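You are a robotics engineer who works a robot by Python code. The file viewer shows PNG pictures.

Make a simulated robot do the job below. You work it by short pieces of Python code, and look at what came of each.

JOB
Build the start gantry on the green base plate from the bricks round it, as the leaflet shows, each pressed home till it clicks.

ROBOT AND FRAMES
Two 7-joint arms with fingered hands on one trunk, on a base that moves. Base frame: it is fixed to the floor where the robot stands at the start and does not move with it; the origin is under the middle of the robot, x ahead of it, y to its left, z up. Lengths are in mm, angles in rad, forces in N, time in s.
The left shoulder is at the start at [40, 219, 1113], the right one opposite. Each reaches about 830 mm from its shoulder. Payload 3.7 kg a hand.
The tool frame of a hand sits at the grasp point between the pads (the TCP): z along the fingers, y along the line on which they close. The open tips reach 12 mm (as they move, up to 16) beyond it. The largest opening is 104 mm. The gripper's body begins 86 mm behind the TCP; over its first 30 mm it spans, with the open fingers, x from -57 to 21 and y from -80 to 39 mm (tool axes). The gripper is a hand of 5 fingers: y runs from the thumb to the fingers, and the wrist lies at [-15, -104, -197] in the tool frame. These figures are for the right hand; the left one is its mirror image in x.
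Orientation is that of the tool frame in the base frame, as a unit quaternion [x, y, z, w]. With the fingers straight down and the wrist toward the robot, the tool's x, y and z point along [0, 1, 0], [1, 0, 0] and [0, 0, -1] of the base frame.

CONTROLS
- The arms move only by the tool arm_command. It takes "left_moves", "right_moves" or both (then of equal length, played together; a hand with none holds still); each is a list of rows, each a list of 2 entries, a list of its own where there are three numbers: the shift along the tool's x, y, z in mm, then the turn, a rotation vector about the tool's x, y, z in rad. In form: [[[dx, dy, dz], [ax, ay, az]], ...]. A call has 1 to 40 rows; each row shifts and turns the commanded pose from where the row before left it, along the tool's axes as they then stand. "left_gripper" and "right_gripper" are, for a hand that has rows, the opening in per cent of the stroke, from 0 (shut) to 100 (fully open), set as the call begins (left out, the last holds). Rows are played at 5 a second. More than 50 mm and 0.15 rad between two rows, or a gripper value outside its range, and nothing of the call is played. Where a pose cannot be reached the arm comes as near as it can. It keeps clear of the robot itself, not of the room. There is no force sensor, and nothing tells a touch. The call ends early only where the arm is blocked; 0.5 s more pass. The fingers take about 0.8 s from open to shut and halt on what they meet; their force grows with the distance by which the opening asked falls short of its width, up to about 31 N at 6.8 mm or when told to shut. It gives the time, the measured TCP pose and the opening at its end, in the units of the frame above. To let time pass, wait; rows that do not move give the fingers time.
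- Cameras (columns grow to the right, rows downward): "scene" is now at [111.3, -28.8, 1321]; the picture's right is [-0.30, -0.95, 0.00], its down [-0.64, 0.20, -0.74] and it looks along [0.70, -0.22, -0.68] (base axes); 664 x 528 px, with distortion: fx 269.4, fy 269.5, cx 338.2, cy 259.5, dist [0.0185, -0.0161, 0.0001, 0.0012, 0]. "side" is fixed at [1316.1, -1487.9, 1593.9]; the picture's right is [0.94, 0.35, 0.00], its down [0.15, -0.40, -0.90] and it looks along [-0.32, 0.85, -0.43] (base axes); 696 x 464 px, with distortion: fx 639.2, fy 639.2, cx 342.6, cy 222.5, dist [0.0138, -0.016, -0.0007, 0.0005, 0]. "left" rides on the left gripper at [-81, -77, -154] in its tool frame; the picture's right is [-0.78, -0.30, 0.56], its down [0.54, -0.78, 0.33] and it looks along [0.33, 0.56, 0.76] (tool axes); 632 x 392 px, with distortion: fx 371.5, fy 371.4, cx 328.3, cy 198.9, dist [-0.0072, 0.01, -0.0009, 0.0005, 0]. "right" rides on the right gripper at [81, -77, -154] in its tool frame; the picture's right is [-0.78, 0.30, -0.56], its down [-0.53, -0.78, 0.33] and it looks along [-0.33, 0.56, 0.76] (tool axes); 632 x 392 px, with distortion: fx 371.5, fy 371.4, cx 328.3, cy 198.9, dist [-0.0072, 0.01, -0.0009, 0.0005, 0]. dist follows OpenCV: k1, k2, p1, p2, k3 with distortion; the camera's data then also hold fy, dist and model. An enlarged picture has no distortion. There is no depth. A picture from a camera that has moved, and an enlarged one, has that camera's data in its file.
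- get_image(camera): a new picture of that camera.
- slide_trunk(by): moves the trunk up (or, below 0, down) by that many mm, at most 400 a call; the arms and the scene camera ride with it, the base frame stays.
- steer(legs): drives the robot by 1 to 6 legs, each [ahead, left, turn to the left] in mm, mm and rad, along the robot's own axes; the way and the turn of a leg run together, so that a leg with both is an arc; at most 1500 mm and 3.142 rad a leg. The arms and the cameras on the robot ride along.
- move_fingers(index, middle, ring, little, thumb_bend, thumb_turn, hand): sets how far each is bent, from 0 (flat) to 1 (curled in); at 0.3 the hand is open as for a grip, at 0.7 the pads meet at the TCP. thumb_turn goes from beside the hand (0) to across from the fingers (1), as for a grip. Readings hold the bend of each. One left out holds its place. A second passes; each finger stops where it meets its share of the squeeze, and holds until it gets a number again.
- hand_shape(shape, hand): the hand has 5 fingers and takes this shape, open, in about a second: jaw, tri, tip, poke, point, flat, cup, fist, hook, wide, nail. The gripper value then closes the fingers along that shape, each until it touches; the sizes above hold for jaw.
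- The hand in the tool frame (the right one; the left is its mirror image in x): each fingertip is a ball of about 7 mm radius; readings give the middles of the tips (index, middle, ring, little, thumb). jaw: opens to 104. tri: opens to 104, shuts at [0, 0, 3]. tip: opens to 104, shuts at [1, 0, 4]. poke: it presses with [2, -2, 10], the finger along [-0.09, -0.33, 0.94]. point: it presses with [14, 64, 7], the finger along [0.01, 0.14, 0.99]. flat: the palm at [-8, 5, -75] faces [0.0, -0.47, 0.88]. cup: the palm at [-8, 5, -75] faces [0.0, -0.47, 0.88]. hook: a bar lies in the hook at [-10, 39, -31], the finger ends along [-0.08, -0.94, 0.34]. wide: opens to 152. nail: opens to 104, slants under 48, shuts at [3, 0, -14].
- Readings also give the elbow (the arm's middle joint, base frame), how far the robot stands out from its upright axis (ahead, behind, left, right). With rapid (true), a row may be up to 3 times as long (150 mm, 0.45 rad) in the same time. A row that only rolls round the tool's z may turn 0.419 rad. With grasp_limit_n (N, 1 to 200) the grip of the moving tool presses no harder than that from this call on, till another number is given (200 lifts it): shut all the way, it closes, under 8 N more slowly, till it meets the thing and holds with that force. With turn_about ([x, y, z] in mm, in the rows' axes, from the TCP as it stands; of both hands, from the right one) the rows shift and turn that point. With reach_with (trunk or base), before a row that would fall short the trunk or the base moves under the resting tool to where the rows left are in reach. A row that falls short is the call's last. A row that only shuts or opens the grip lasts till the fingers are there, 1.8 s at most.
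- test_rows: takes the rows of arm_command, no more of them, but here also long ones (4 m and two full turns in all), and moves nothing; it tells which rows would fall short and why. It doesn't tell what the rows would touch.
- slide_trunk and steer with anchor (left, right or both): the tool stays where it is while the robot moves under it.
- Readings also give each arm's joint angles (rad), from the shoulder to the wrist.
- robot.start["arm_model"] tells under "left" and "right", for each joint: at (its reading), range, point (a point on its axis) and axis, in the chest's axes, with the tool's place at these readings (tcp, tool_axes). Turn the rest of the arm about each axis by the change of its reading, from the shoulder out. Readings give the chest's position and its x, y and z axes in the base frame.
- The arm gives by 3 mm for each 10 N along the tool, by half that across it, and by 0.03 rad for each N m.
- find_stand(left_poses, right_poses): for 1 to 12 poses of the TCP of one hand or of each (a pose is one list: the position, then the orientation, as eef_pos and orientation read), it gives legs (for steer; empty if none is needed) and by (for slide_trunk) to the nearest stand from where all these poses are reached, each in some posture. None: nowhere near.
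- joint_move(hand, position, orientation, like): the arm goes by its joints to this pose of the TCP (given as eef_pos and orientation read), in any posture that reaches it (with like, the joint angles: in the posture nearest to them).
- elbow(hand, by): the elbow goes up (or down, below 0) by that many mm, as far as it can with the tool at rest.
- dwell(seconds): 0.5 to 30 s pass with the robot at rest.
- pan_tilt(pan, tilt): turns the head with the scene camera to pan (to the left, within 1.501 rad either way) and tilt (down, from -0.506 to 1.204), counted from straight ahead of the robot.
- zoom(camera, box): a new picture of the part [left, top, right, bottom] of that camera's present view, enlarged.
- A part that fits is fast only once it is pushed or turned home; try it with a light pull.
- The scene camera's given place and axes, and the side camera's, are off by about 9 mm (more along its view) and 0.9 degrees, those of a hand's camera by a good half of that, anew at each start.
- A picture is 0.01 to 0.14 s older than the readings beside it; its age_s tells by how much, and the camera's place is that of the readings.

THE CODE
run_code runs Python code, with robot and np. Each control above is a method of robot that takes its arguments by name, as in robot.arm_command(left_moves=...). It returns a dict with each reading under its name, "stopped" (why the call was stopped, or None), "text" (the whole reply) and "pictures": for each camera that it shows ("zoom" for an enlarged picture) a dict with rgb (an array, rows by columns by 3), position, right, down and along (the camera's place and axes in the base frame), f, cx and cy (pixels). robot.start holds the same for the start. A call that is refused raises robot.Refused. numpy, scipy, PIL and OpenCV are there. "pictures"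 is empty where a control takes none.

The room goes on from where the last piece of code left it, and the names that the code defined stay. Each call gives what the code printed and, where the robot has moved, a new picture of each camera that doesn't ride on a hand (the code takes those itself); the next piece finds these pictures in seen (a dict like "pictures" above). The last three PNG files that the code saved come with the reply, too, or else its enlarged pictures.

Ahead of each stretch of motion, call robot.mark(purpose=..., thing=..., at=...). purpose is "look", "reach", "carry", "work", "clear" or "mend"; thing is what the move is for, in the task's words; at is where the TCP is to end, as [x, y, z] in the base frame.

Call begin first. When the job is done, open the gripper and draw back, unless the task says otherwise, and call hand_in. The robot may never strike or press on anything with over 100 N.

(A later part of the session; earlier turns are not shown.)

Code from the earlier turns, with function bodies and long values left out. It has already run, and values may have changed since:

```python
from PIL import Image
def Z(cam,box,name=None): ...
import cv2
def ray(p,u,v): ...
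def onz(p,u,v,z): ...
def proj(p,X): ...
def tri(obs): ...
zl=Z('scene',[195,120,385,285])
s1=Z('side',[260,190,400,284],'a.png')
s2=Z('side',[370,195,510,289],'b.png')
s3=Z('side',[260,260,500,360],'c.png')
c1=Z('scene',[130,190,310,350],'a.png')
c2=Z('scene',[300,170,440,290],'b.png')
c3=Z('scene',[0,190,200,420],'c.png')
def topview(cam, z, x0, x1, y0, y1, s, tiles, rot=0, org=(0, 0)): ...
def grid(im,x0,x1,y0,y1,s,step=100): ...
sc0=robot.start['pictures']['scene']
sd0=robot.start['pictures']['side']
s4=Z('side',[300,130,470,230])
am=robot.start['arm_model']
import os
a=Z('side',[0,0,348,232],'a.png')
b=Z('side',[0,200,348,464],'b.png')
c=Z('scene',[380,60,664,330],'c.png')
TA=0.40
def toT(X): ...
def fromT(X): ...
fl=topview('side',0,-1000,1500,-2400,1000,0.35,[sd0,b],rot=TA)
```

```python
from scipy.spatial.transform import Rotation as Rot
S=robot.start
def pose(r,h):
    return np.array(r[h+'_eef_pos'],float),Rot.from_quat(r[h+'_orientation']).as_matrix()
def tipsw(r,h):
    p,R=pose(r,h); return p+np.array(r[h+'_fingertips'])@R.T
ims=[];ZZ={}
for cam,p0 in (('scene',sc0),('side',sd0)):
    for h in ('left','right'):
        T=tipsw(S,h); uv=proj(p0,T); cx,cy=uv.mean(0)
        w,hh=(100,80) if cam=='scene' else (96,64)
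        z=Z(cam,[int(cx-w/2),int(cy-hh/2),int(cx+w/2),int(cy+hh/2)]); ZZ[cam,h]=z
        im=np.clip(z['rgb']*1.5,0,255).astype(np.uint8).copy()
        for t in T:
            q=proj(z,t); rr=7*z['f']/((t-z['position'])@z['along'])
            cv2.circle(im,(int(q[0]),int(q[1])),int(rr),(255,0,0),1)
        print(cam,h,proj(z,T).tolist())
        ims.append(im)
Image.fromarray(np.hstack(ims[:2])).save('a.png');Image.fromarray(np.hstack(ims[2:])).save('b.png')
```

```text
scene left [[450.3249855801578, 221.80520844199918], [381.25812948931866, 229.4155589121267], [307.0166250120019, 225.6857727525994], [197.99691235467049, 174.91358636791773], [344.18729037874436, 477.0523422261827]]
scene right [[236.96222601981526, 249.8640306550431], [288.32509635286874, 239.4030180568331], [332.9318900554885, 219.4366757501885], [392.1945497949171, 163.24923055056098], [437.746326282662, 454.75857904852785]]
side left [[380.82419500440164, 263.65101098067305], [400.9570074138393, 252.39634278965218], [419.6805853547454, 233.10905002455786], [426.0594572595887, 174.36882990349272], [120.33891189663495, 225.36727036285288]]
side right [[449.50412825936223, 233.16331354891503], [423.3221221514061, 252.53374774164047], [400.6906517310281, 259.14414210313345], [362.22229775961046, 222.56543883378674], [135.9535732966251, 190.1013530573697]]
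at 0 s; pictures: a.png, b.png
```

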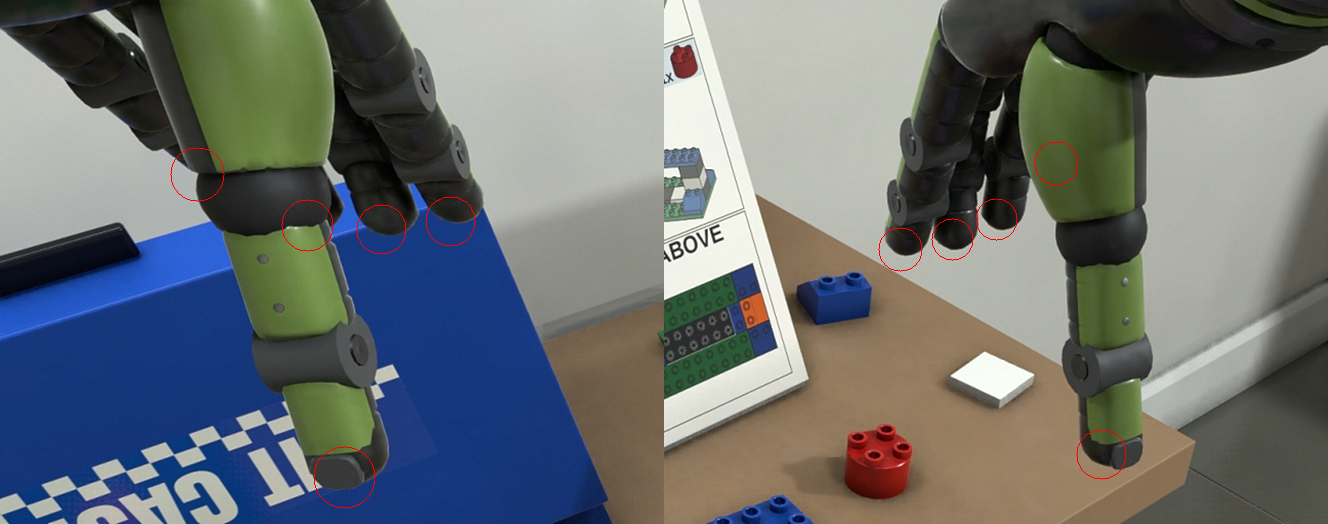

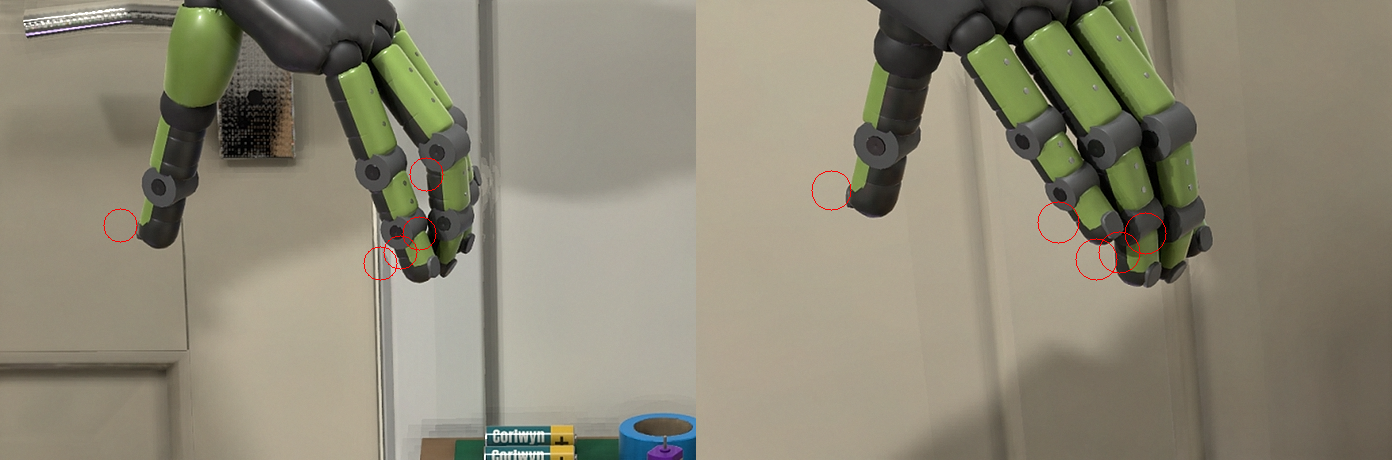

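```python
hl0=robot.get_image(camera='left')['pictures']['left'];hr0=robot.get_image(camera='right')['pictures']['right']
for n,p in (('a',hl0),('b',hr0)):
    Image.fromarray(p['rgb']).resize((1264,784),Image.LANCZOS).save(n+'.png')
    print({k:v for k,v in p.items() if k!='rgb'})
```

```text
{'position': array([ 468.9,   55.8, 1230.6]), 'right': array([-0.3, -0.8, -0.6]), 'down': array([-0.8,  0.5, -0.3]), 'along': array([ 0.6,  0.3, -0.8]), 'f': 371.5, 'cx': 328.3, 'cy': 198.9, 'fy': 371.4, 'dist': array([-0.,  0., -0.,  0.,  0.]), 'model': 'radial', 'age_s': 0.032}
{'position': array([ 417.7, -187.3, 1188.6]), 'right': array([ 0.3, -0.8,  0.6]), 'down': array([-0.8, -0.5, -0.3]), 'along': array([ 0.6, -0.3, -0.8]), 'f': 371.5, 'cx': 328.3, 'cy': 198.9, 'fy': 371.4, 'dist': array([-0.,  0., -0.,  0.,  0.]), 'model': 'radial', 'age_s': 0.04}
at 0 s; pictures: a.png, b.png
```

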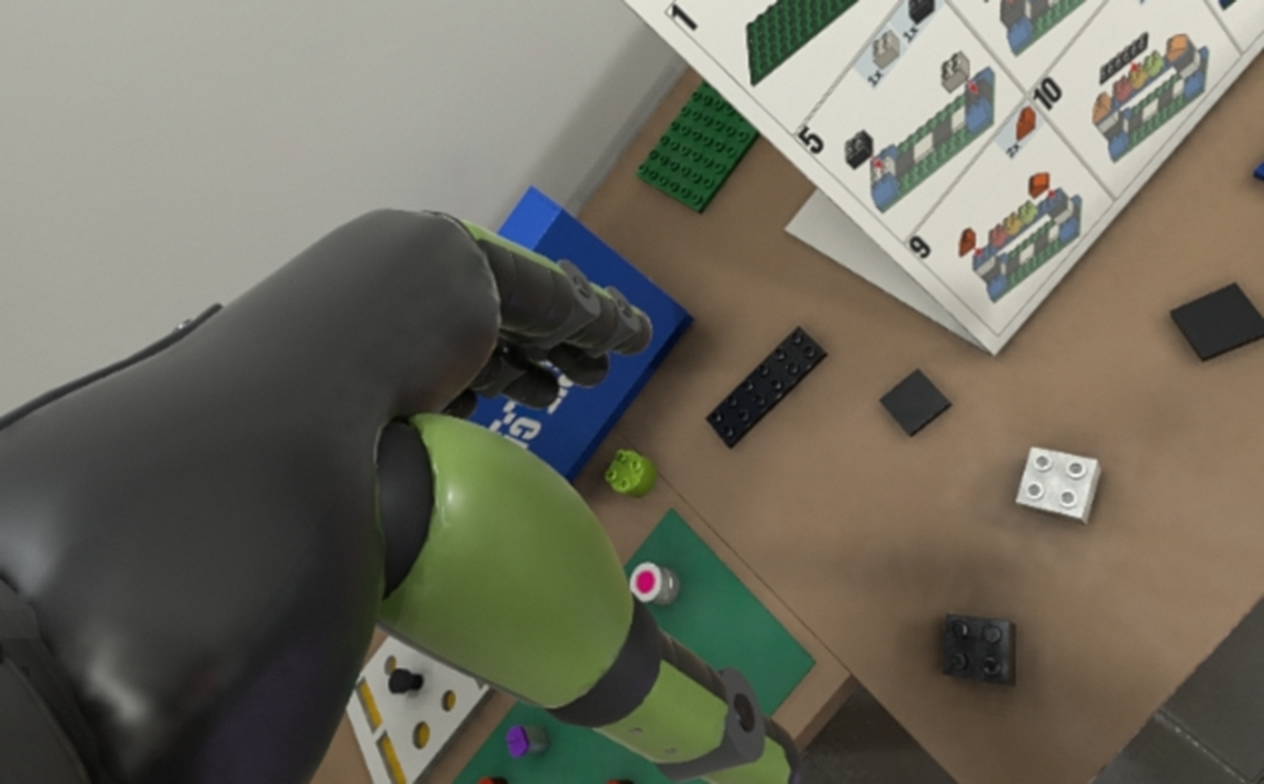

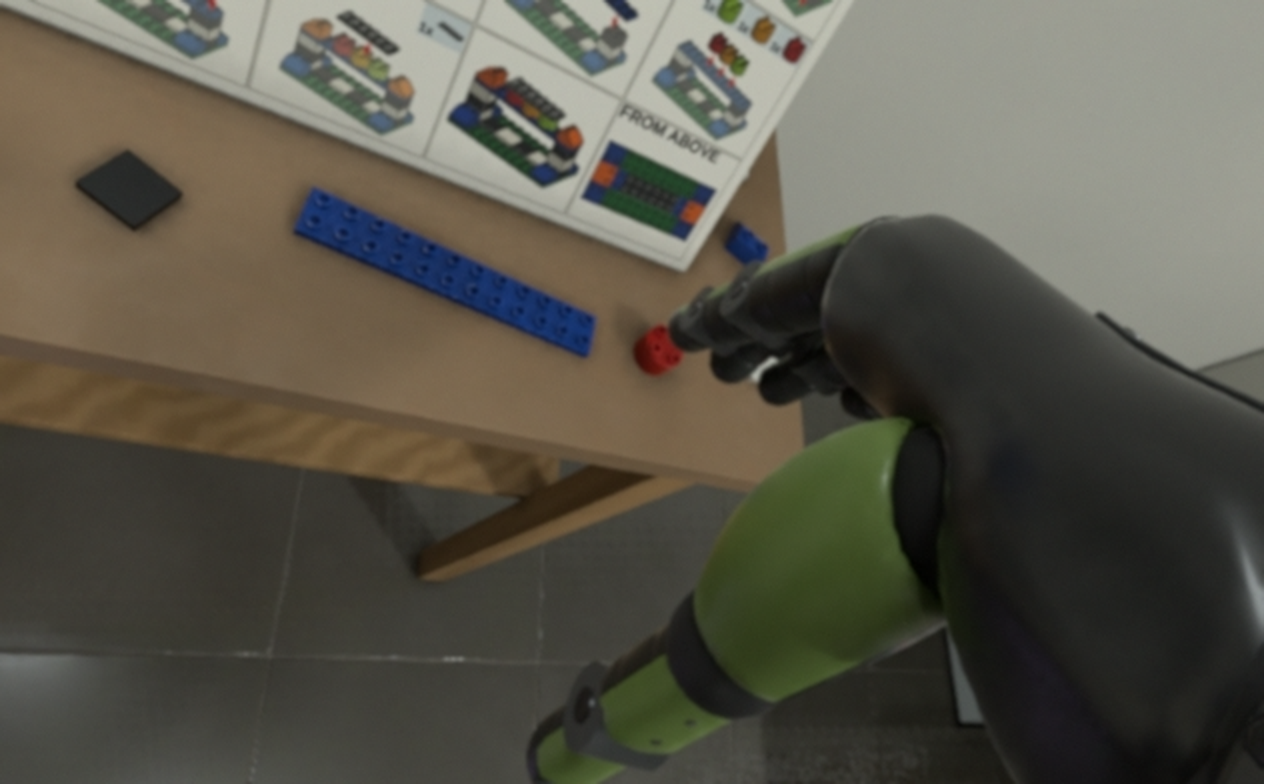

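```python
L1=Z('left',[420,120,632,350],'a.png'); L2=Z('left',[290,20,520,260],'b.png'); R1=Z('right',[30,60,360,200],'c.png')
for z in (L1,L2,R1): print(z['rgb'].shape,z['f'],z['cx'],z['cy'])
```

```text
(389, 632, 3) 627.7 75.4 133.2
(389, 632, 3) 602.1 191.5 290.0
(389, 632, 3) 710.4 571.3 326.2
at 0 s; pictures: a.png, b.png, c.png
```

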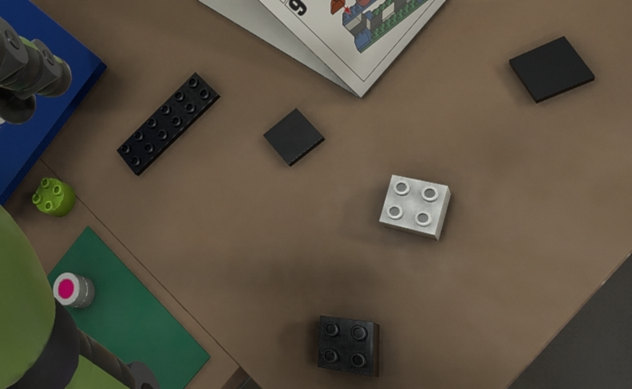

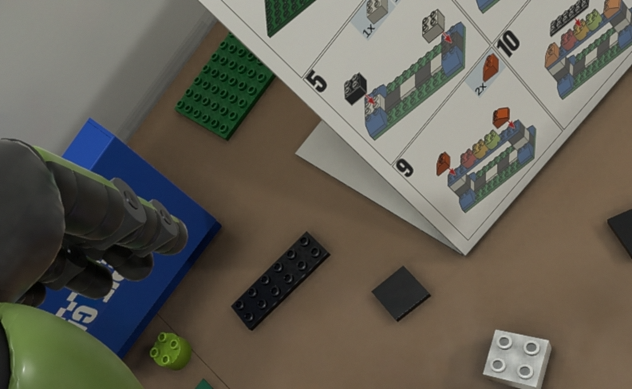

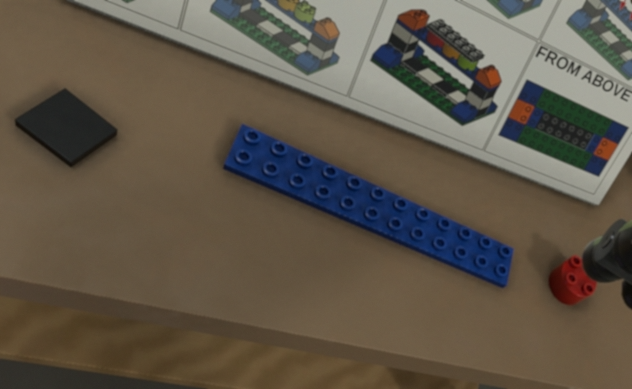

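```python
def Zat(cam,p0,X,w):
    uv=proj(p0,np.array(X,float)); H0,W0=p0['rgb'].shape[:2]; h=w*H0/W0
    x0=min(max(uv[0]-w/2,0),W0-w);y0=min(max(uv[1]-h/2,0),H0-h)
    return Z(cam,[int(round(x0)),int(round(y0)),int(round(x0+w)),int(round(y0+h))])
def gam(im,g=0.7):
    return (255*(im/255.)**g).astype(np.uint8)
def mosaic(ims,nc=2):
    h=max(i.shape[0] for i in ims);w=max(i.shape[1] for i in ims)
    nr=(len(ims)+nc-1)//nc
    o=np.zeros((nr*h,nc*w,3),np.uint8)
    for k,i in enumerate(ims): o[(k//nc)*h:(k//nc)*h+i.shape[0],(k%nc)*w:(k%nc)*w+i.shape[1]]=i
    return o
def save(im,n): Image.fromarray(im).save(n+'.png')
A=[Z('left',[490,215,570,270]),Z('side',[268,203,328,243]),Z('side',[395,300,455,340]),Z('side',[415,280,495,330])]
save(mosaic([gam(a['rgb']) for a in A]),'a')
B=[Z('side',[258,280,328,340]),Z('side',[385,222,475,282]),Z('scene',[10,262,90,310]),Z('scene',[135,250,225,300])]
save(mosaic([gam(a['rgb']) for a in B]),'b')
```

```text
at 0 s; pictures: a.png, b.png
```

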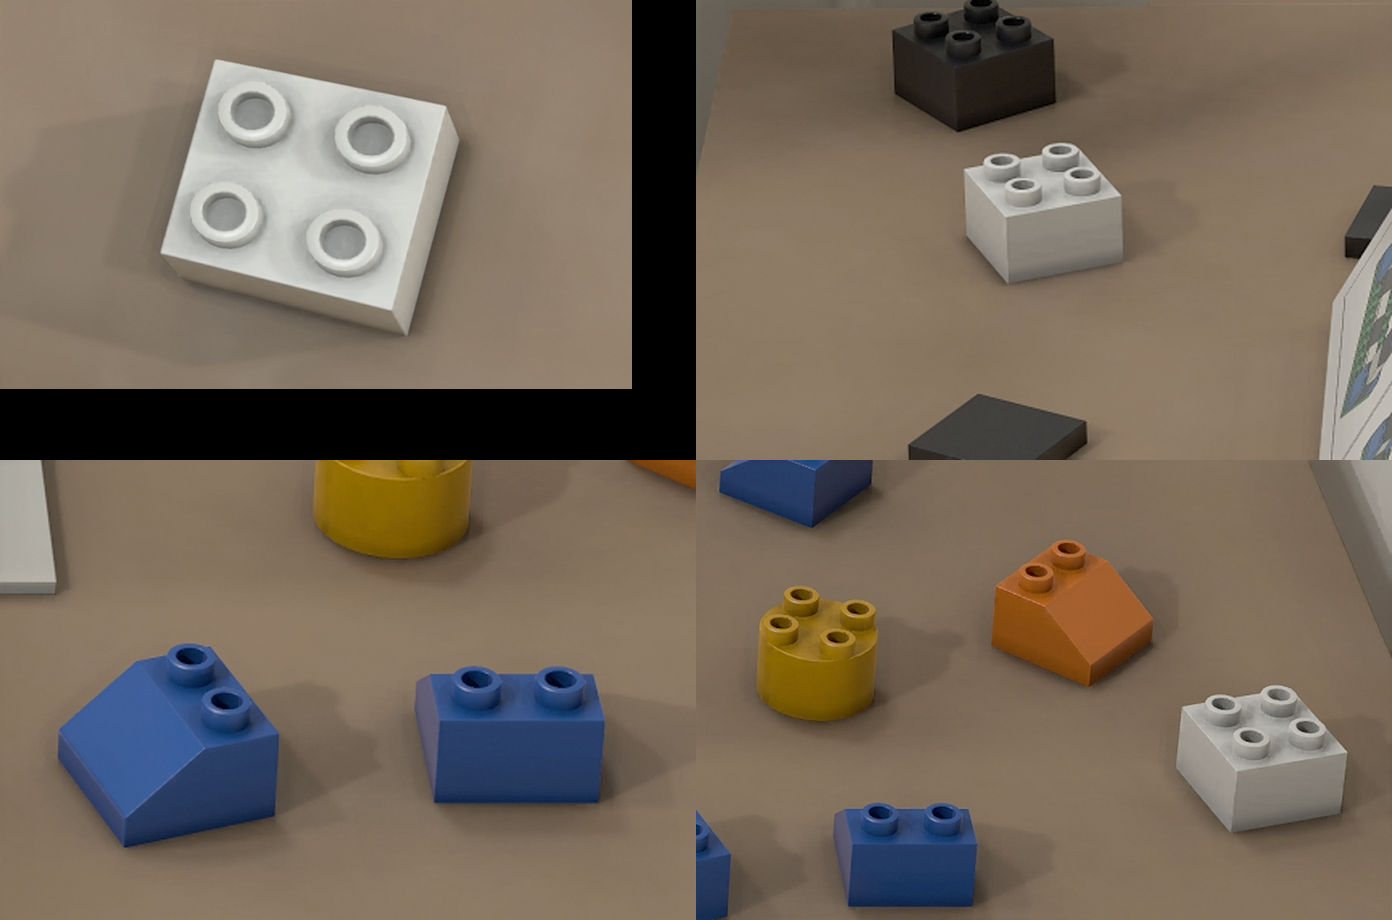

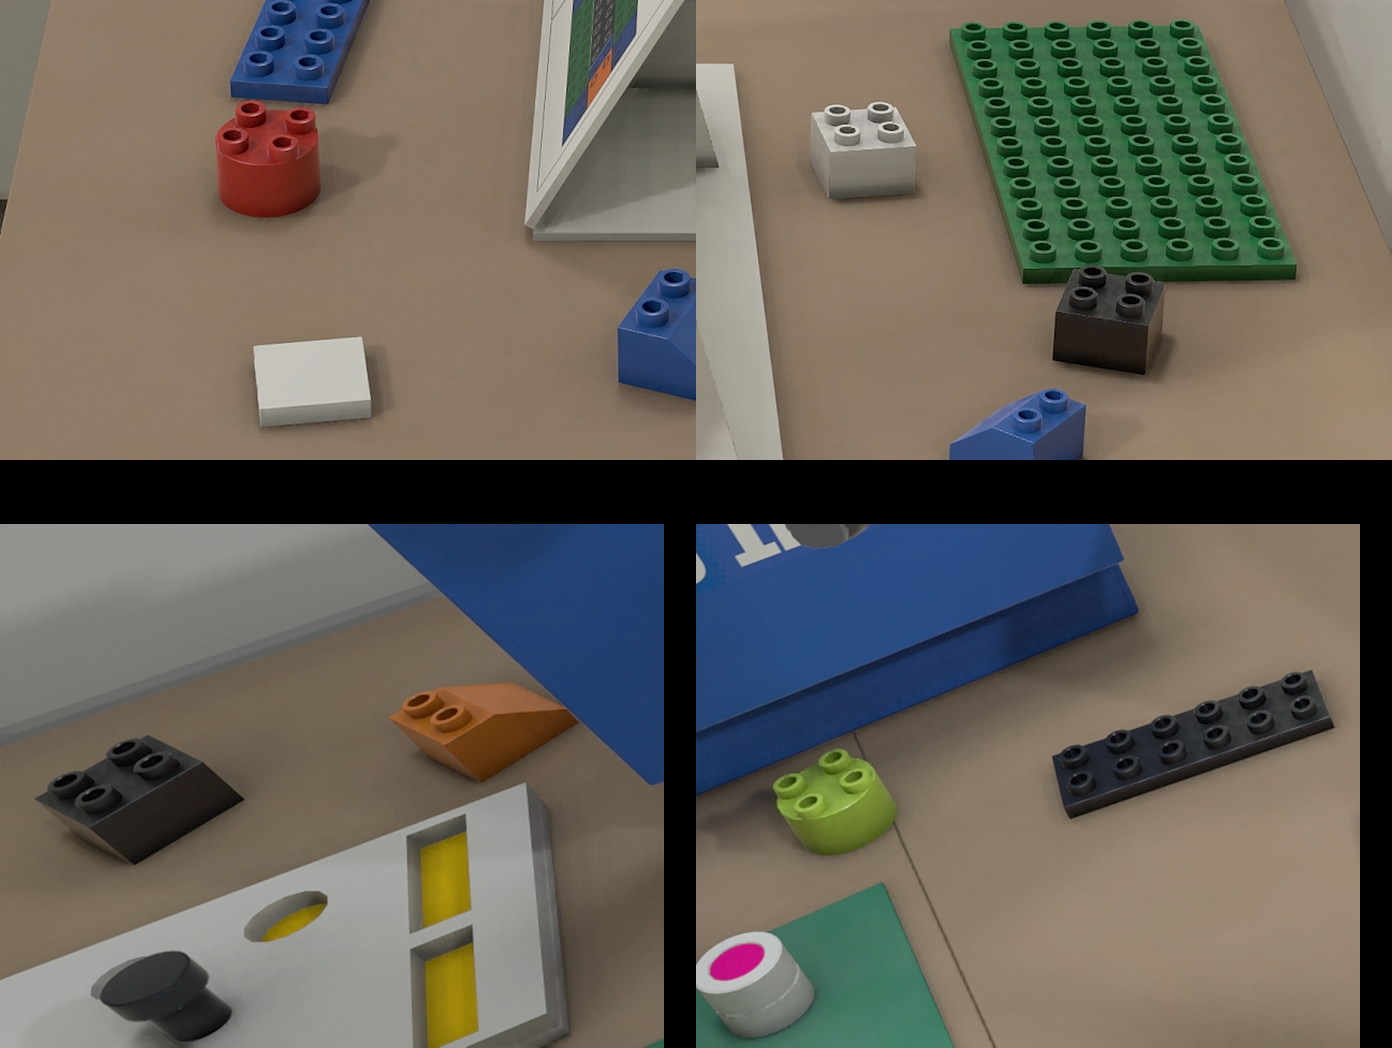

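```python
from scipy.optimize import least_squares
def corr(p,c):
    # c: 3 shift (camera axes, mm), 3 rotvec (camera axes)
    Rc=np.stack([p['right'],p['down'],p['along']],1)
    U,_,Vt=np.linalg.svd(Rc);Rc=U@Vt
    q=dict(p);q['position']=p['position']+Rc@c[:3];R2=Rc@Rot.from_rotvec(c[3:]).as_matrix()
    q['right'],q['down'],q['along']=R2.T
    return q
TL=tipsw(S,'left');TR=tipsw(S,'right')
known=[('scene',ZZ['scene','left'],TL[0],(452,197)),('scene',ZZ['scene','left'],TL[1],(383,207)),('scene',ZZ['scene','left'],TL[4],(346,458)),
('scene',ZZ['scene','right'],TR[0],(905-664,234)),('scene',ZZ['scene','right'],TR[1],(955-664,228)),('scene',ZZ['scene','right'],TR[2],(1001-664,208)),('scene',ZZ['scene','right'],TR[4],(1109-664,443)),
('side',ZZ['side','left'],TL[4],(160,231)),('side',ZZ['side','left'],TL[0],(420,266)),('side',ZZ['side','right'],TR[4],(875-696,197)),('side',ZZ['side','right'],TR[2],(1139-696,267)),
('left',hl0,TL[0],(315,167)),('left',hl0,TL[1],(296,183)),('right',hr0,TR[0],(345,164)),('right',hr0,TR[1],(366,181)),('right',hr0,TR[4],(277,381))]
def m(*a): return tuple(np.mean(np.array(a,float),0))
pts={'W1':[('left',A[0],m((252,111),(371,136),(224,211),(342,240))),('side',A[1],m((305,161),(364,151),(386,175),(327,186))),('scene',c1,m((428,335),(443,343),(414,350),(428,358)))],
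'K1':[('left',L1,m((331,328),(358,332),(330,355),(357,360))),('side',A[1],m((235,19),(286,6),(318,22),(267,37))),('scene',c1,m((313,420),(333,425),(301,439),(321,445)))],
'BTA':[('left',L1,m((510,61),(564,37),(592,74),(535,98))),('right',R1,m((16,120),(65,89),(117,129),(70,160))),('side',s1,m((134,254),(165,232),(209,241),(179,265))),('scene',c1,m((547,282),(584,279),(586,307),(548,310)))],
'BTB':[('left',L1,m((263,135),(296,108),(324,137),(290,164))),('scene',c1,m((352,285),(391,275),(398,299),(358,310)))],
'blueL':[('right',R1,m((252,134),(243,155))),('side',s1,m((182,311),(212,312))),('scene',c2,m((81,392),(91,406)))],
'blueR':[('right',R1,m((506,250),(502,269))),('side',B[0],m((258,61),(308,64))),('scene',c2,m((302,308),(313,321)))],
'leafBL':[('left',L1,(361,97)),('scene',c1,(444,280))],
'leafBR':[('right',R1,(599,206)),('scene',c2,(320,231)),('side',B[0],(526,225))],
'plateFL':[('left',L2,(228,138)),('scene',c1,(303,134)),('side',B[1],(950-696,29))],
'plateBL':[('left',L2,(176,107)),('scene',c1,(268,97)),('side',B[1],(1199-696,26))],
'lime':[('left',L1,m((44,181),(56,188),(36,198),(47,205))),('scene',B[3],m((833-696,758-524),(854-696,777-524),(809-696,801-524),(788-696,783-524)))],
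'red':[('side',B[0],m((251,108),(300,115),(283,142),(232,135))),('scene',c2,m((354,264),(372,261),(382,272),(363,276)))],
'WTA':[('side',B[0],m((253,345),(362,338),(370,400),(259,407))),('scene',c2,m((415,224),(439,208),(470,224),(446,240)))],
'K3':[('side',s4,m((468,163),(486,161),(494,168),(476,170))),('scene',B[2],m((66,781-524),(124,747-524),(152,762-524),(93,796-524)))],
'standBL':[('left',L2,(295,154)),('scene',c1,(357,170))],
'matc':[('left',L1,(89,226)),('scene',B[3],(883-696,884-524))],
'leafTR':[('scene',zl,(494,35)),('side',s1,(613,81))],
'leafTL':[('scene',zl,(60,142)),('side',s4,(316,83))],
}
cams=['scene','side','left','right']
X0=np.array([tri([(p,)+uv for c,p,uv in v])[0] for v in pts.values()])
def res(x):
    C={c:x[6*i:6*i+6] for i,c in enumerate(cams)};X=x[24:].reshape(-1,3);r=[]
    for c in cams:
        sp,sr=(6,0.011) if c in('scene','side') else (3.5,0.008)
        r+=list(C[c][:3]/sp)+list(C[c][3:]/sr)
    for c,p,Xk,uv in known:
        q=corr(p,C[c]);d=(Xk-q['position'])@q['along']; r+=list((proj(q,Xk)-uv)*d/q['f']/1.5)
    for Xk,v in zip(X,pts.values()):
        for c,p,uv in v:
            q=corr(p,C[c]); r+=list((proj(q,Xk)-uv)/1.0)
    n=list(pts); g=lambda k:X[n.index(k)]
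    zt=g('BTA')[2]
    for k in('BTB','WTA','plateFL','plateBL'): r.append((g(k)[2]-zt)/0.5)
    for k in('K1','lime','red','K3'): r.append((g(k)[2]-g('W1')[2])/0.5)
    return np.array(r)
sol=least_squares(res,np.r_[np.zeros(24),X0.ravel()],loss='soft_l1',x_scale='jac')
CAL={c:sol.x[6*i:6*i+6] for i,c in enumerate(cams)}
np.set_printoptions(precision=4)
print(CAL);np.set_printoptions(precision=1)
PT=dict(zip(pts,sol.x[24:].reshape(-1,3)))
for k,v in PT.items(): print(k,v,toT(v))
print(np.linalg.norm(PT['blueL']-PT['blueR'])/11,np.linalg.norm(PT['plateFL']-PT['plateBL']),np.abs(sol.fun).max(),sol.fun.std())
```

```text
{'scene': array([-2.132 ,  6.5594,  2.0002,  0.0055,  0.0011, -0.0005]), 'side': array([ 0.5812, -0.3693, -1.9809,  0.0005, -0.0091,  0.0011]), 'left': array([-2.294 ,  5.2848,  0.2866,  0.0001,  0.0029,  0.    ]), 'right': array([ 2.1879,  3.534 ,  3.716 , -0.0159, -0.0032, -0.004 ])}
W1 [584.4  51.  805.1] [ 558.2 -180.6  805.1]
K1 [528.5 129.2 805.1] [537.1 -86.8 805.1]
BTA [622.2 -58.6 787.9] [ 550.3 -296.3  787.9]
BTB [671.3  91.1 787.9] [ 653.8 -177.5  787.9]
blueL [ 670.8 -130.3  792.4] [ 567.1 -381.2  792.4]
blueR [ 709.8 -301.6  791.6] [ 536.4 -554.2  791.6]
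leafBL [672.1  37.2 784.5] [ 633.5 -227.5  784.5]
leafBR [ 814.6 -353.6  786.4] [ 612.6 -642.9  786.4]
plateFL [919.8 154.1 787.9] [ 907.2 -216.2  787.9]
plateBL [1007.5  190.7  787.6] [1002.3 -216.7  787.6]
lime [737.3 291.7 805. ] [792.7 -18.4 805. ]
red [ 731.1 -356.5  805.2] [ 534.6 -613.   805.2]
WTA [ 788.1 -447.3  788.1] [ 551.7 -718.9  788.1]
K3 [798.1 608.3 805.4] [972.  249.5 805.4]
standBL [853.2 105.2 781. ] [ 826.8 -235.4  781. ]
matc [698.7 274.  784.5] [750.2 -19.7 784.5]
leafTR [ 956.  -303.5 1045.4] [ 762.3 -651.9 1045.4]
leafTL [ 812.2   89.4 1044.9] [ 782.9 -233.9 1044.9]
15.970751982992777 95.10911309299311 2.9857904297706455 0.6203380963010605
at 0 s; pictures: none, as the robot has not moved
```

```python
tool=r'''
import numpy as np, cv2
from scipy.spatial.transform import Rotation as Rot
from scipy.optimize import least_squares
from scipy.ndimage import map_coordinates, gaussian_filter
SH=4.4;SR=4.7;SRI=2.9;GAP=0.1
def prism(poly,y0,y1):
    # poly in (x,z), counter-clockwise; extruded along y
    n=len(poly);V=[(x,y0,z) for x,z in poly]+[(x,y1,z) for x,z in poly]
    E=[(i,(i+1)%n) for i in range(n)]+[(n+i,n+(i+1)%n) for i in range(n)]+[(i,n+i) for i in range(n)]
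    V=np.array(V,float);pl=[(np.array([0,-1.,0]),-y0),(np.array([0,1.,0]),y1)]
    for i in range(n):
        a=np.array(poly[i]);b=np.array(poly[(i+1)%n]);d=b-a;nn=np.array([d[1],0,-d[0]]);nn/=np.linalg.norm(nn)
        pl.append((nn,nn@np.array([a[0],0,a[1]])))
    return V,E,pl
def model(kind):
    cyl=[];V=None
    if kind in('brick','tile','green','blue12','black6'):
        nx,ny,h=dict(brick=(2,2,19.2),tile=(2,2,6.4),green=(12,6,6.4),blue12=(12,2,6.4),black6=(6,2,6.4))[kind]
        a=nx*8-GAP;b=ny*8-GAP
        V,E,pl=prism([(-a,0),(a,0),(a,h),(-a,h)],-b,b)
        st=[] if kind=='tile' else [((i-(nx-1)/2)*16,(j-(ny-1)/2)*16) for i in range(nx) for j in range(ny)]
    elif kind=='slope':  # falls toward +x
        h=19.2;a=16-GAP
        V,E,pl=prism([(-a,0),(a,0),(a,4.5),(0,h),(-a,h)],-a,a);st=[(-8,-8),(-8,8)]
    elif kind=='round':
        h=19.2;st=[(-8,-8),(-8,8),(8,-8),(8,8)];cyl.append((0,0,16-GAP,0,h));E=[];pl=None
    P=[];T=[];K=[]
    for i,j in E:
        d=V[j]-V[i];L=np.linalg.norm(d);n=max(2,int(L/1.3))
        for t in (np.arange(n)+.5)/n:
            if min(t,1-t)*L>0.6: P.append(V[i]+t*d);T.append(d/L);K.append(0)
    def circ(x,y,z,r,n,k):
        for a in (np.arange(n)+.5)/n*2*np.pi:
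            P.append((x+r*np.cos(a),y+r*np.sin(a),z));T.append((-np.sin(a),np.cos(a),0));K.append(k)
    if kind=='round': circ(0,0,0,16-GAP,60,0);circ(0,0,h,16-GAP,60,0)
    n=16 if len(st)<=12 else 10
    for x,y in st:
        circ(x,y,h+SH,SRI,n,1);circ(x,y,h+SH,SR,n,2);cyl.append((x,y,SR,h,h+SH))
    return dict(kind=kind,P=np.array(P,float),T=np.array(T,float),K=np.array(K),pl=pl,cyl=np.array(cyl,float).reshape(-1,5),h=h,st=st,V=V)
MOD={k:model(k) for k in('brick','tile','green','blue12','black6','slope','round')}
def blocked(M,P,C,eps=0.05):
    # P points, C camera, both in the model's frame
    D=C-P;D=D/np.linalg.norm(D,axis=1,keepdims=True);b=np.zeros(len(P),bool)
    if M['pl'] is not None:
        t0=np.zeros(len(P));t1=np.full(len(P),1e6)
        for n,d in M['pl']:
            den=D@n;num=d-eps-P@n;t=num/np.where(abs(den)<1e-9,1e-9,den)
            t1=np.where(den>=0,np.minimum(t1,t),t1);t0=np.where(den<0,np.maximum(t0,t),t0)
        b|=t0<t1
    if len(M['cyl']):
        c=M['cyl'];ox=P[:,0:1]-c[:,0];oy=P[:,1:2]-c[:,1];dx=D[:,0:1];dy=D[:,1:2];dz=D[:,2:3]
        dz=np.where(abs(dz)<1e-9,1e-9,dz)
        A=dx*dx+dy*dy+1e-12;B=ox*dx+oy*dy;Cc=ox*ox+oy*oy-(c[:,2]-eps)**2;ds=B*B-A*Cc;s=np.sqrt(np.maximum(ds,0))
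        za=(c[:,3]+eps-P[:,2:3])/dz;zb=(c[:,4]-eps-P[:,2:3])/dz
        t0=np.maximum(np.maximum((-B-s)/A,np.minimum(za,zb)),0);t1=np.minimum((-B+s)/A,np.maximum(za,zb))
        b|=((ds>0)&(t0<t1)).any(1)
    return b
def T4(p,R):
    T=np.eye(4);T[:3,:3]=R;T[:3,3]=p;return T
def Rz(a): return Rot.from_rotvec([0,0,a]).as_matrix()
def Txy(x,y,z,yaw): return T4([x,y,z],Rz(yaw))
def ap(T,P): return np.asarray(P,float)@T[:3,:3].T+T[:3,3]
inv=np.linalg.inv
def yaw(T): return float(np.arctan2(T[1,0]-T[0,1],T[0,0]+T[1,1]))
def samples(kind,T,cam,others=(),caps=()):
    M=MOD[kind];C=ap(inv(T),cam['position']);P=M['P'];Tn=M['T'];K=M['K']
    ex=[]
    for x,y,r,z0,z1 in M['cyl']:
        if r>10:
            d=C[:2]-[x,y];L=np.linalg.norm(d);a0=np.arctan2(d[1],d[0]);da=np.arccos(min(r/L,1))
            for a in(a0+da,a0-da):
                for z in np.linspace(z0+1,z1-1,14): ex.append((x+r*np.cos(a),y+r*np.sin(a),z))
    if ex: P=np.vstack([P,ex]);Tn=np.vstack([Tn,[[0,0,1]]*len(ex)]);K=np.r_[K,[0]*len(ex)]
    ok=~blocked(M,P,C);W=ap(T,P)
    for k2,T2 in others:
        Ti=inv(T2);ok&=~blocked(MOD[k2],ap(Ti,W),ap(Ti,cam['position']),eps=-0.3)
    for a,b,r in caps:
        D=cam['position']-W;L=np.linalg.norm(D,axis=1,keepdims=True);D=D/L
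        for t in np.linspace(0,1,max(2,int(np.linalg.norm(b-a)/3))):
            q=a+t*(b-a)-W;s=(q*D).sum(1);dd=np.linalg.norm(q-np.maximum(s,0)[:,None]*D,axis=1);ok&=dd>r
    return P[ok],Tn[ok],K[ok]
def pj(p,X):
    d=X-p['position'];zc=d@p['along']
    return np.stack([d@p['right']/zc*p['f']+p['cx'],d@p['down']/zc*p['f']+p['cy']],-1)
def prep(cam,sig):
    c=cam.setdefault('_c',{});k=round(sig,1)
    if k not in c:
        im=np.sqrt(cam['rgb'].astype(np.float32)/255+0.004)*255
        c[k]=cv2.GaussianBlur(im,(0,0),k)
    return c[k]
def search(cam,T,P,Tn,rng_mm,thr=0.6):
    W=ap(T,P);uv=pj(cam,W);t=pj(cam,ap(T,P+0.1*Tn))-uv;tl=np.linalg.norm(t,axis=1,keepdims=True);t=t/np.maximum(tl,1e-9)
    n=np.stack([-t[:,1],t[:,0]],1)
    ppm=cam['f']/np.median((W-cam['position'])@cam['along'])
    R=max(rng_mm*ppm,2.0);st=max(0.5,R/24);s=np.arange(-R-st,R+1.01*st,st)
    im=prep(cam,float(np.clip(max(ppm*0.09,R/14),0.7,3)));h,w=im.shape[:2]
    prof=0
    for o in(-0.35,0,0.35):
        q=uv[:,None]+s[None,:,None]*n[:,None]+o*ppm*t[:,None]
        prof=prof+cv2.remap(im,q[...,0].astype(np.float32),q[...,1].astype(np.float32),cv2.INTER_LINEAR,borderMode=cv2.BORDER_REPLICATE)/3
    g=np.linalg.norm(prof[:,2:]-prof[:,:-2],axis=2)/(2*st);s=s[1:-1]
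    sc=np.sqrt(g)*np.exp(-0.5*(s/R)**2*1.2)
    pk=np.zeros_like(g,bool);pk[:,1:-1]=(g[:,1:-1]>=g[:,2:])&(g[:,1:-1]>g[:,:-2])
    i=np.clip(np.argmax(sc*pk,1),1,len(s)-2);r=np.arange(len(i))
    a,b,c=g[r,i-1],g[r,i],g[r,i+1];off=np.clip(0.5*(a-c)/np.minimum(a-2*b+c,-1e-6),-1,1)
    d=s[i]+off*st
    ok=pk[r,i]&(b>thr)&(uv[:,0]>3)&(uv[:,0]<w-4)&(uv[:,1]>3)&(uv[:,1]<h-4)&(tl[:,0]>0.02*ppm)
    wt=np.sqrt(np.minimum(b/4,1))*ok
    return uv+d[:,None]*n,n,wt,ppm
def step(T,x):
    return T@T4(x[:3],Rot.from_rotvec(x[3:]).as_matrix())
def fit(kind,T,cams,dof=(0,1,5),rngs=(3,2,1.2,0.7,0.5,0.4),others=(),caps=(),kinds=(0,1,2),prior=None,thr=0.6):
    dof=list(dof);T0=T.copy()
    for rg in rngs:
        obs=[]
        for cam in cams:
            P,Tn,K=samples(kind,T,cam,others,caps);m=np.isin(K,kinds);P,Tn=P[m],Tn[m]
            if len(P)<3: continue
            q,n,wt,ppm=search(cam,T,P,Tn,rg,thr);m=wt>0
            obs.append((cam,P[m],q[m],n[m],wt[m]*min(1,ppm/4)/ppm,len(P)))
        def f(x):
            y=np.zeros(6);y[dof]=x;y[3:]/=20;T2=step(T,y)
            r=[((pj(c,ap(T2,P))-q)*n).sum(1)*w for c,P,q,n,w,_ in obs]
            if prior is not None:
                D=inv(T0)@T2;e=np.r_[D[:3,3],Rot.from_matrix(D[:3,:3]).as_rotvec()];r+=[e/np.array(prior)*0.03]*10
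            return np.concatenate(r)
        s=least_squares(f,np.zeros(len(dof)),loss='cauchy',f_scale=max(rg*0.25,0.08),max_nfev=20)
        y=np.zeros(6);y[dof]=s.x;y[3:]/=20;T=step(T,y)
    st=[]
    for c,P,q,n,w,N in obs:
        ppm=c['f']/((T[:3,3]-c['position'])@c['along']);e=((pj(c,ap(T,P))-q)*n).sum(1)/ppm
        st.append((int((abs(e)<max(0.2,0.7/ppm)).sum()),N,round(float(np.median(abs(e))),3) if len(e) else 0))
    return T,st,obs
def score(kind,T,cam,rg=0.8):
    P,Tn,K=samples(kind,T,cam);uv=pj(cam,ap(T,P));t=pj(cam,ap(T,P+0.1*Tn))-uv;t/=np.maximum(np.linalg.norm(t,axis=1,keepdims=True),1e-9)
    return uv,np.stack([-t[:,1],t[:,0]],1)
def coarse(kind,T,cam,dxy=8,yaws=(0,),sxy=1.0,others=(),caps=()):
    ppm=cam['f']/((T[:3,3]-cam['position'])@cam['along'])
    im=prep(cam,float(max(0.8,0.45*ppm*sxy)));gx=cv2.Sobel(im,cv2.CV_32F,1,0)/8;gy=cv2.Sobel(im,cv2.CV_32F,0,1)/8
    Jxx=(gx*gx).sum(2);Jxy=(gx*gy).sum(2);Jyy=(gy*gy).sum(2);h,w=Jxx.shape
    best=(-1,T);g=np.arange(-dxy,dxy+.01,sxy);G=np.stack(np.meshgrid(g,g),-1).reshape(-1,2);G=np.c_[G,np.zeros(len(G))]
    for a in yaws:
        T2=T@Txy(0,0,0,a);P,Tn,K=samples(kind,T2,cam,others,caps)
        if len(P)>500: i=np.linspace(0,len(P)-1,500).astype(int);P,Tn=P[i],Tn[i]
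        W=ap(T2,P);t=pj(cam,ap(T2,P+0.1*Tn))-pj(cam,W);t/=np.maximum(np.linalg.norm(t,axis=1,keepdims=True),1e-9);nx,ny=-t[:,1],t[:,0]
        Gw=G@T[:3,:3].T;uv=pj(cam,W[None]+Gw[:,None]);u=np.clip(np.rint(uv[...,0]),0,w-1).astype(int);v=np.clip(np.rint(uv[...,1]),0,h-1).astype(int)
        a_,b_,c_=Jxx[v,u],Jxy[v,u],Jyy[v,u];e=a_*nx*nx+2*b_*nx*ny+c_*ny*ny
        s=(np.maximum(e,0)**0.25*(e/(a_+c_+0.02))).mean(1);i=s.argmax()
        if s[i]>best[0]: T3=T2.copy();T3[:3,3]+=Gw[i];best=(s[i],T3)
    return best[1],float(best[0])
def draw(cam,items,g=0.7,col=((255,0,0),(0,255,255),(255,255,0),(255,0,255)),caps=(),sc=1):
    im=(255*(cam['rgb']/255.)**g).astype(np.uint8)
    if sc!=1: im=cv2.resize(im,None,fx=sc,fy=sc,interpolation=cv2.INTER_CUBIC)
    im=im.copy()
    for i,(k,T) in enumerate(items):
        P,Tn,K=samples(k,T,cam,[o for j,o in enumerate(items) if j!=i],caps)
        for u,v in (pj(cam,ap(T,P))+0.5)*sc-0.5:
            if abs(u)<5000 and abs(v)<5000: cv2.circle(im,(int(round(u*16)),int(round(v*16))),12,col[i%len(col)],-1,cv2.LINE_AA,4)
    return im
'''
open('tool.py','w').write(tool);exec(tool)
ZT=781.5
def cz(cam,X,wmm=70):
    p0=robot.get_image(camera=cam)['pictures'][cam]; pc=corr(p0,CAL[cam])
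    d=(np.array(X)-pc['position'])@pc['along']; H0,W0=p0['rgb'].shape[:2]
    uv=proj(pc,np.array(X,float))
    w=max(wmm*p0['f']/d*W0/H0,W0/6.5); w=min(w,W0); h=w*H0/W0
    x0=min(max(uv[0]-w/2,0),W0-w);y0=min(max(uv[1]-h/2,0),H0-h)
    z=robot.zoom(camera=cam,box=[int(round(x0)),int(round(y0)),int(min(W0,round(x0+w))),int(min(H0,round(y0+h)))])['pictures']['zoom']
    q=corr(z,CAL[cam]);q['raw']={k:v for k,v in z.items() if k!='rgb'};q['cam']=cam
    return q
def crop(im,cam,X,wmm=60,out=300):
    uv=pj(cam,np.array(X,float));ppm=cam['f']/((np.array(X)-cam['position'])@cam['along']);s=out/(wmm*ppm)
    M=np.array([[s,0,out/2-s*uv[0]],[0,s,out/2-s*uv[1]]]);return cv2.warpAffine(im,M,(out,out),flags=cv2.INTER_CUBIC)
sdc=corr(sd0,CAL['side']);scc=corr(sc0,CAL['scene'])
init={'W1':('brick',PT['W1'],['left','side','scene']),'K1':('brick',PT['K1'],['left','side','scene']),'BTA':('tile',PT['BTA'],['left','side','scene','right']),'BTB':('tile',PT['BTB'],['left','scene']),
'lime':('round',PT['lime'],['left','scene']),'red':('round',PT['red'],['side','scene']),'WTA':('tile',PT['WTA'],['side','scene']),'K3':('brick',PT['K3'],['side','scene']),
'WTB':('tile',onz(sdc,378,323,ZT+5),['side']),'W3':('brick',onz(sdc,406,241,ZT+12),['side']),'K2':('brick',onz(sdc,438,264,ZT+12),['side']),'W2':('brick',onz(sdc,480,313,ZT+12),['side']),
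'S1':('slope',onz(sdc,337,324,ZT+10),['side','scene']),'S2':('slope',onz(sdc,409,325,ZT+10),['side']),'S3':('slope',onz(sdc,439,324,ZT+10),['side']),'S4':('slope',onz(sdc,427,279,ZT+10),['side']),
'amber':('round',onz(sdc,429,301,ZT+12),['side']),'O1':('slope',onz(sdc,458,295,ZT+10),['side']),'O2':('slope',onz(scc,68,277,ZT+10),['scene'])}
PART={};ims=[];OB={}
for n,(k,X,cs) in init.items():
    T=Txy(X[0],X[1],ZT,0);C=[cz(c,[X[0],X[1],ZT+10]) for c in cs];OB[n]=C
    T,s=coarse(k,T,C[0],8,np.arange(0,2*np.pi if k=='slope' else np.pi/2,0.08))
    T,st,_=fit(k,T,C,rngs=(1.5,1,0.7,0.5))
    PART[n]=[k,T];print(n,toT(T[:3,3]),round(np.degrees(yaw(T)-TA),1),st)
    for c in C: ims.append(crop(draw(c,[(k,T)]),c,T[:3,3]+[0,0,10],60,230))
save(mosaic(ims,6),'a')
```

```text
W1 [ 558.5 -180.6  781.5] 21.7 [(210, 314, 0.153), (197, 298, 0.221), (97, 310, 0.345)]
K1 [537.  -86.3 781.5] 34.8 [(203, 315, 0.119), (116, 291, 0.357), (119, 314, 0.232)]
BTA [ 551.  -296.5  781.5] 59.2 [(95, 156, 0.082), (81, 156, 0.2), (73, 156, 0.227), (101, 156, 0.067)]
BTB [ 655.  -177.3  781.5] -14.3 [(77, 131, 0.068), (88, 156, 0.198)]
lime [792.7 -17.4 781.5] 11.4 [(159, 232, 0.107), (71, 232, 0.349)]
red [ 534.5 -613.   781.5] -16.8 [(143, 233, 0.148), (107, 229, 0.32)]
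WTA [ 551.7 -718.   781.5] 5.9 [(103, 157, 0.15), (21, 156, 0.585)]
K3 [972.9 251.9 781.5] 26.7 [(160, 287, 0.34), (100, 300, 0.392)]
WTB [ 750.4 -706.6  781.5] -9.9 [(80, 156, 0.182)]
W3 [ 860.4 -323.4  781.5] 5.8 [(198, 300, 0.197)]
K2 [ 927.2 -450.9  781.5] -20.7 [(218, 299, 0.152)]
W2 [ 981.6 -681.1  781.5] 14.0 [(203, 294, 0.158)]
S1 [ 660.  -710.5  781.5] -23.5 [(118, 254, 0.196), (87, 217, 0.436)]
S2 [ 816.6 -720.3  781.5] -165.6 [(118, 254, 0.219)]
S3 [ 883.5 -713.1  781.5] 87.6 [(121, 218, 0.116)]
S4 [ 884.9 -523.4  781.5] 139.0 [(142, 256, 0.168)]
amber [ 874.4 -628.4  781.5] 61.3 [(158, 234, 0.105)]
O1 [ 947.7 -607.7  781.5] -41.4 [(120, 249, 0.247)]
O2 [944.6 159.9 781.5] -64.8 [(166, 264, 0.213)]
at 0 s; pictures: a.png
```

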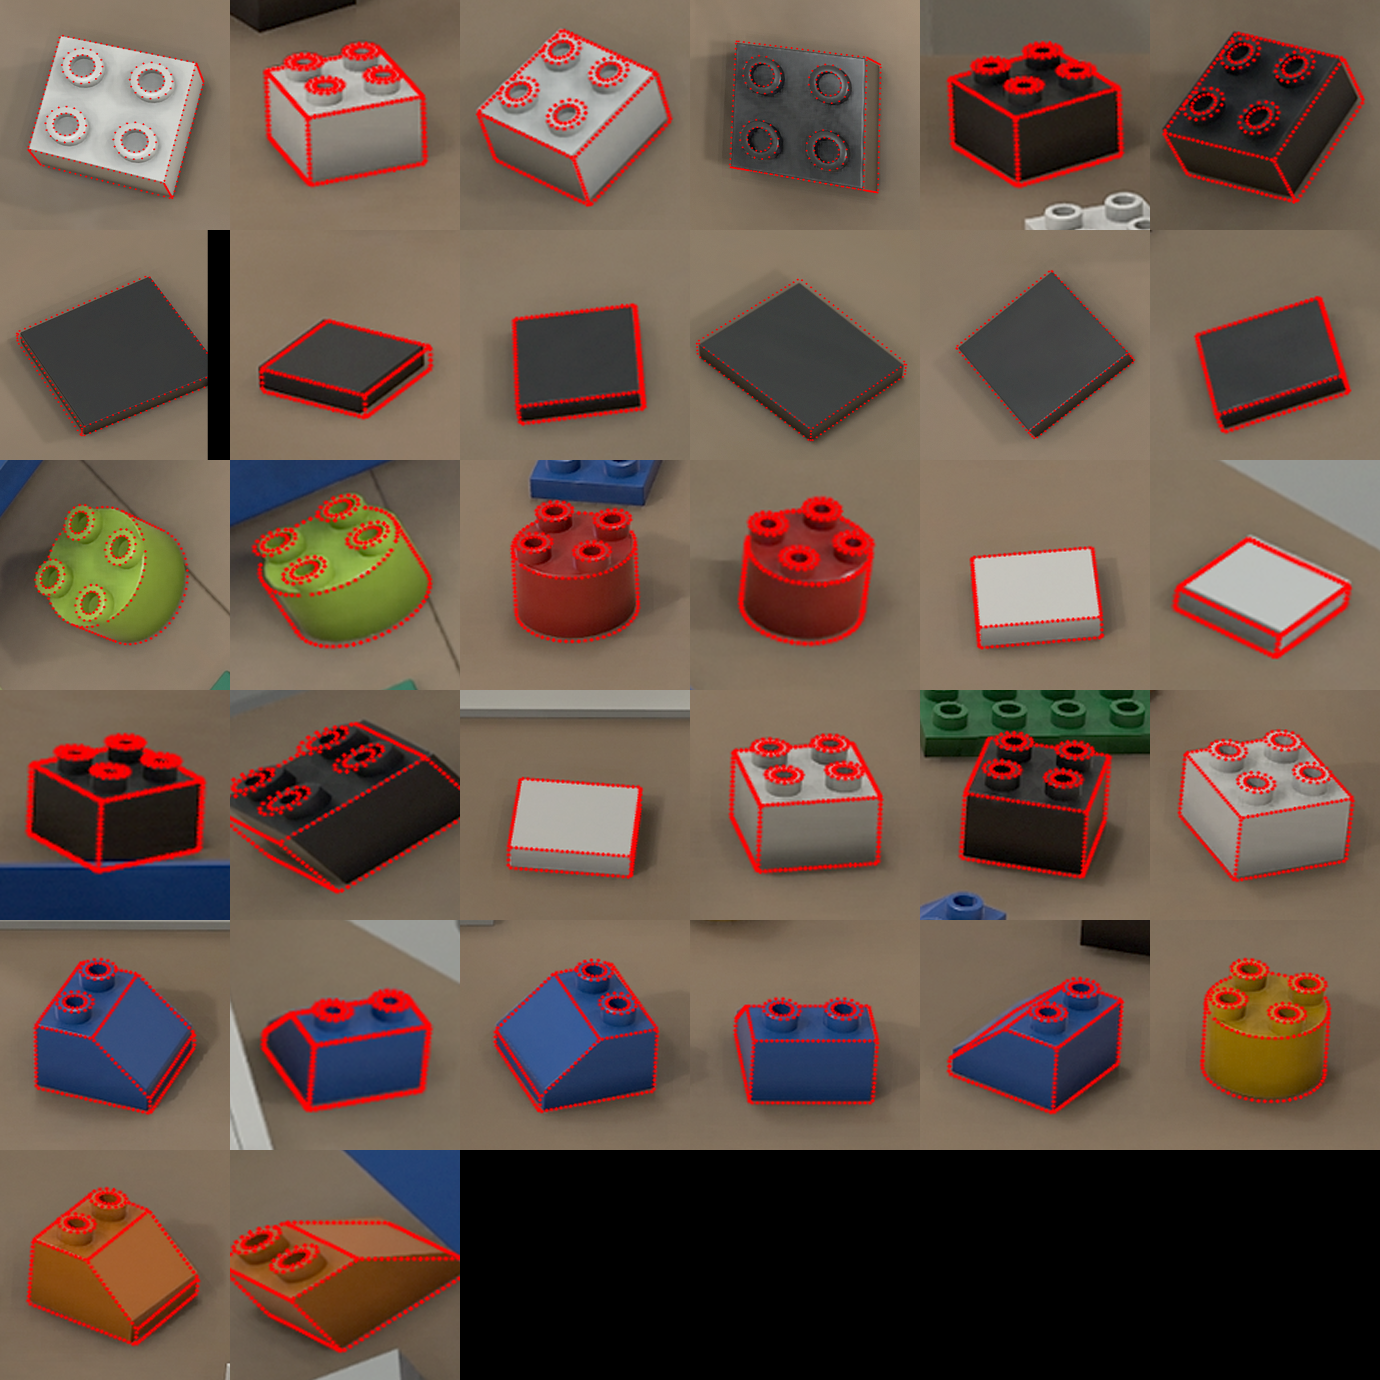

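```python
import itertools
tool=tool.replace("(a,4.5)","(a,NOSE)").replace("GAP=0.1","GAP=0.1;NOSE=6.0;BH=19.2;PH=6.4").replace("19.2),tile=(2,2,6.4),green=(12,6,6.4),blue12=(12,2,6.4),black6=(6,2,6.4)","BH),tile=(2,2,PH),green=(12,6,PH),blue12=(12,2,PH),black6=(6,2,PH)").replace("h=19.2;","h=BH;")
exec(tool)
def dimfit(names,par):
    global MOD
    x0=np.array([globals()[p] for p in par])
    views=[]
    for n in names:
        k,T=PART[n]
        for c in OB[n]:
            if c['cam']=='scene' or (c['cam']=='side' and n in('W1','K1','K3','BTA')): continue
            T2,st,_=fit(k,T,[c],dof=(0,1,2,5),rngs=(1.2,0.8,0.6)); views.append([k,T2,c])
    for it in range(3):
        base={k:model(k) for k in set(v[0] for v in views)};J={k:[] for k in base}
        for p in par:
            globals()[p]+=1e-3
            for k in base: J[k].append((model(k)['P']-base[k]['P'])/1e-3)
            globals()[p]-=1e-3
        obs=[]
        for k,T,c in views:
            M=base[k];ok=~blocked(M,M['P'],ap(inv(T),c['position']))
            q,n,w,ppm=search(c,T,M['P'][ok],M['T'][ok],0.8 if it==0 else 0.5)
            obs.append((M['P'][ok],np.array(J[k])[:,ok],q,n,w/ppm))
        def f(x):
            r=[];d=x[:len(par)]
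            for i,((k,T,c),(P,Jk,q,n,w)) in enumerate(zip(views,obs)):
                y=x[len(par)+4*i:][:4];T2=step(T,np.r_[y[:3],0,0,y[3]/20])
                r.append(((pj(c,ap(T2,P+np.tensordot(d,Jk,1)))-q)*n).sum(1)*w)
            return np.concatenate(r)
        s=least_squares(f,np.zeros(len(par)+4*len(views)),loss='cauchy',f_scale=0.12)
        for i,p in enumerate(par): globals()[p]+=s.x[i]
        for i,v in enumerate(views):
            y=s.x[len(par)+4*i:][:4];v[1]=step(v[1],np.r_[y[:3],0,0,y[3]/20])
        print({p:round(globals()[p],2) for p in par})
    MOD={k:model(k) for k in MOD}
    return views
vw=dimfit(['W1','K1','W2','W3','K2','S1','S2','S3','S4','O1','WTA','WTB','BTB'],['SH','SR','SRI','GAP','NOSE','BH','PH'])
print([round(v[1][2,3],1) for v in vw])
```

```text
{'SH': np.float64(4.26), 'SR': np.float64(4.59), 'SRI': np.float64(2.89), 'GAP': np.float64(0.28), 'NOSE': np.float64(6.75), 'BH': np.float64(18.87), 'PH': np.float64(5.95)}
{'SH': np.float64(4.27), 'SR': np.float64(4.59), 'SRI': np.float64(2.89), 'GAP': np.float64(0.28), 'NOSE': np.float64(6.81), 'BH': np.float64(18.84), 'PH': np.float64(5.95)}
{'SH': np.float64(4.27), 'SR': np.float64(4.59), 'SRI': np.float64(2.89), 'GAP': np.float64(0.28), 'NOSE': np.float64(6.82), 'BH': np.float64(18.84), 'PH': np.float64(5.95)}
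[np.float64(781.7), np.float64(781.4), np.float64(776.2), np.float64(776.6), np.float64(777.3), np.float64(775.0), np.float64(776.3), np.float64(776.7), np.float64(777.3), np.float64(776.7), np.float64(782.7), np.float64(781.6), np.float64(781.5)]
at 0 s; pictures: none, as the robot has not moved
```

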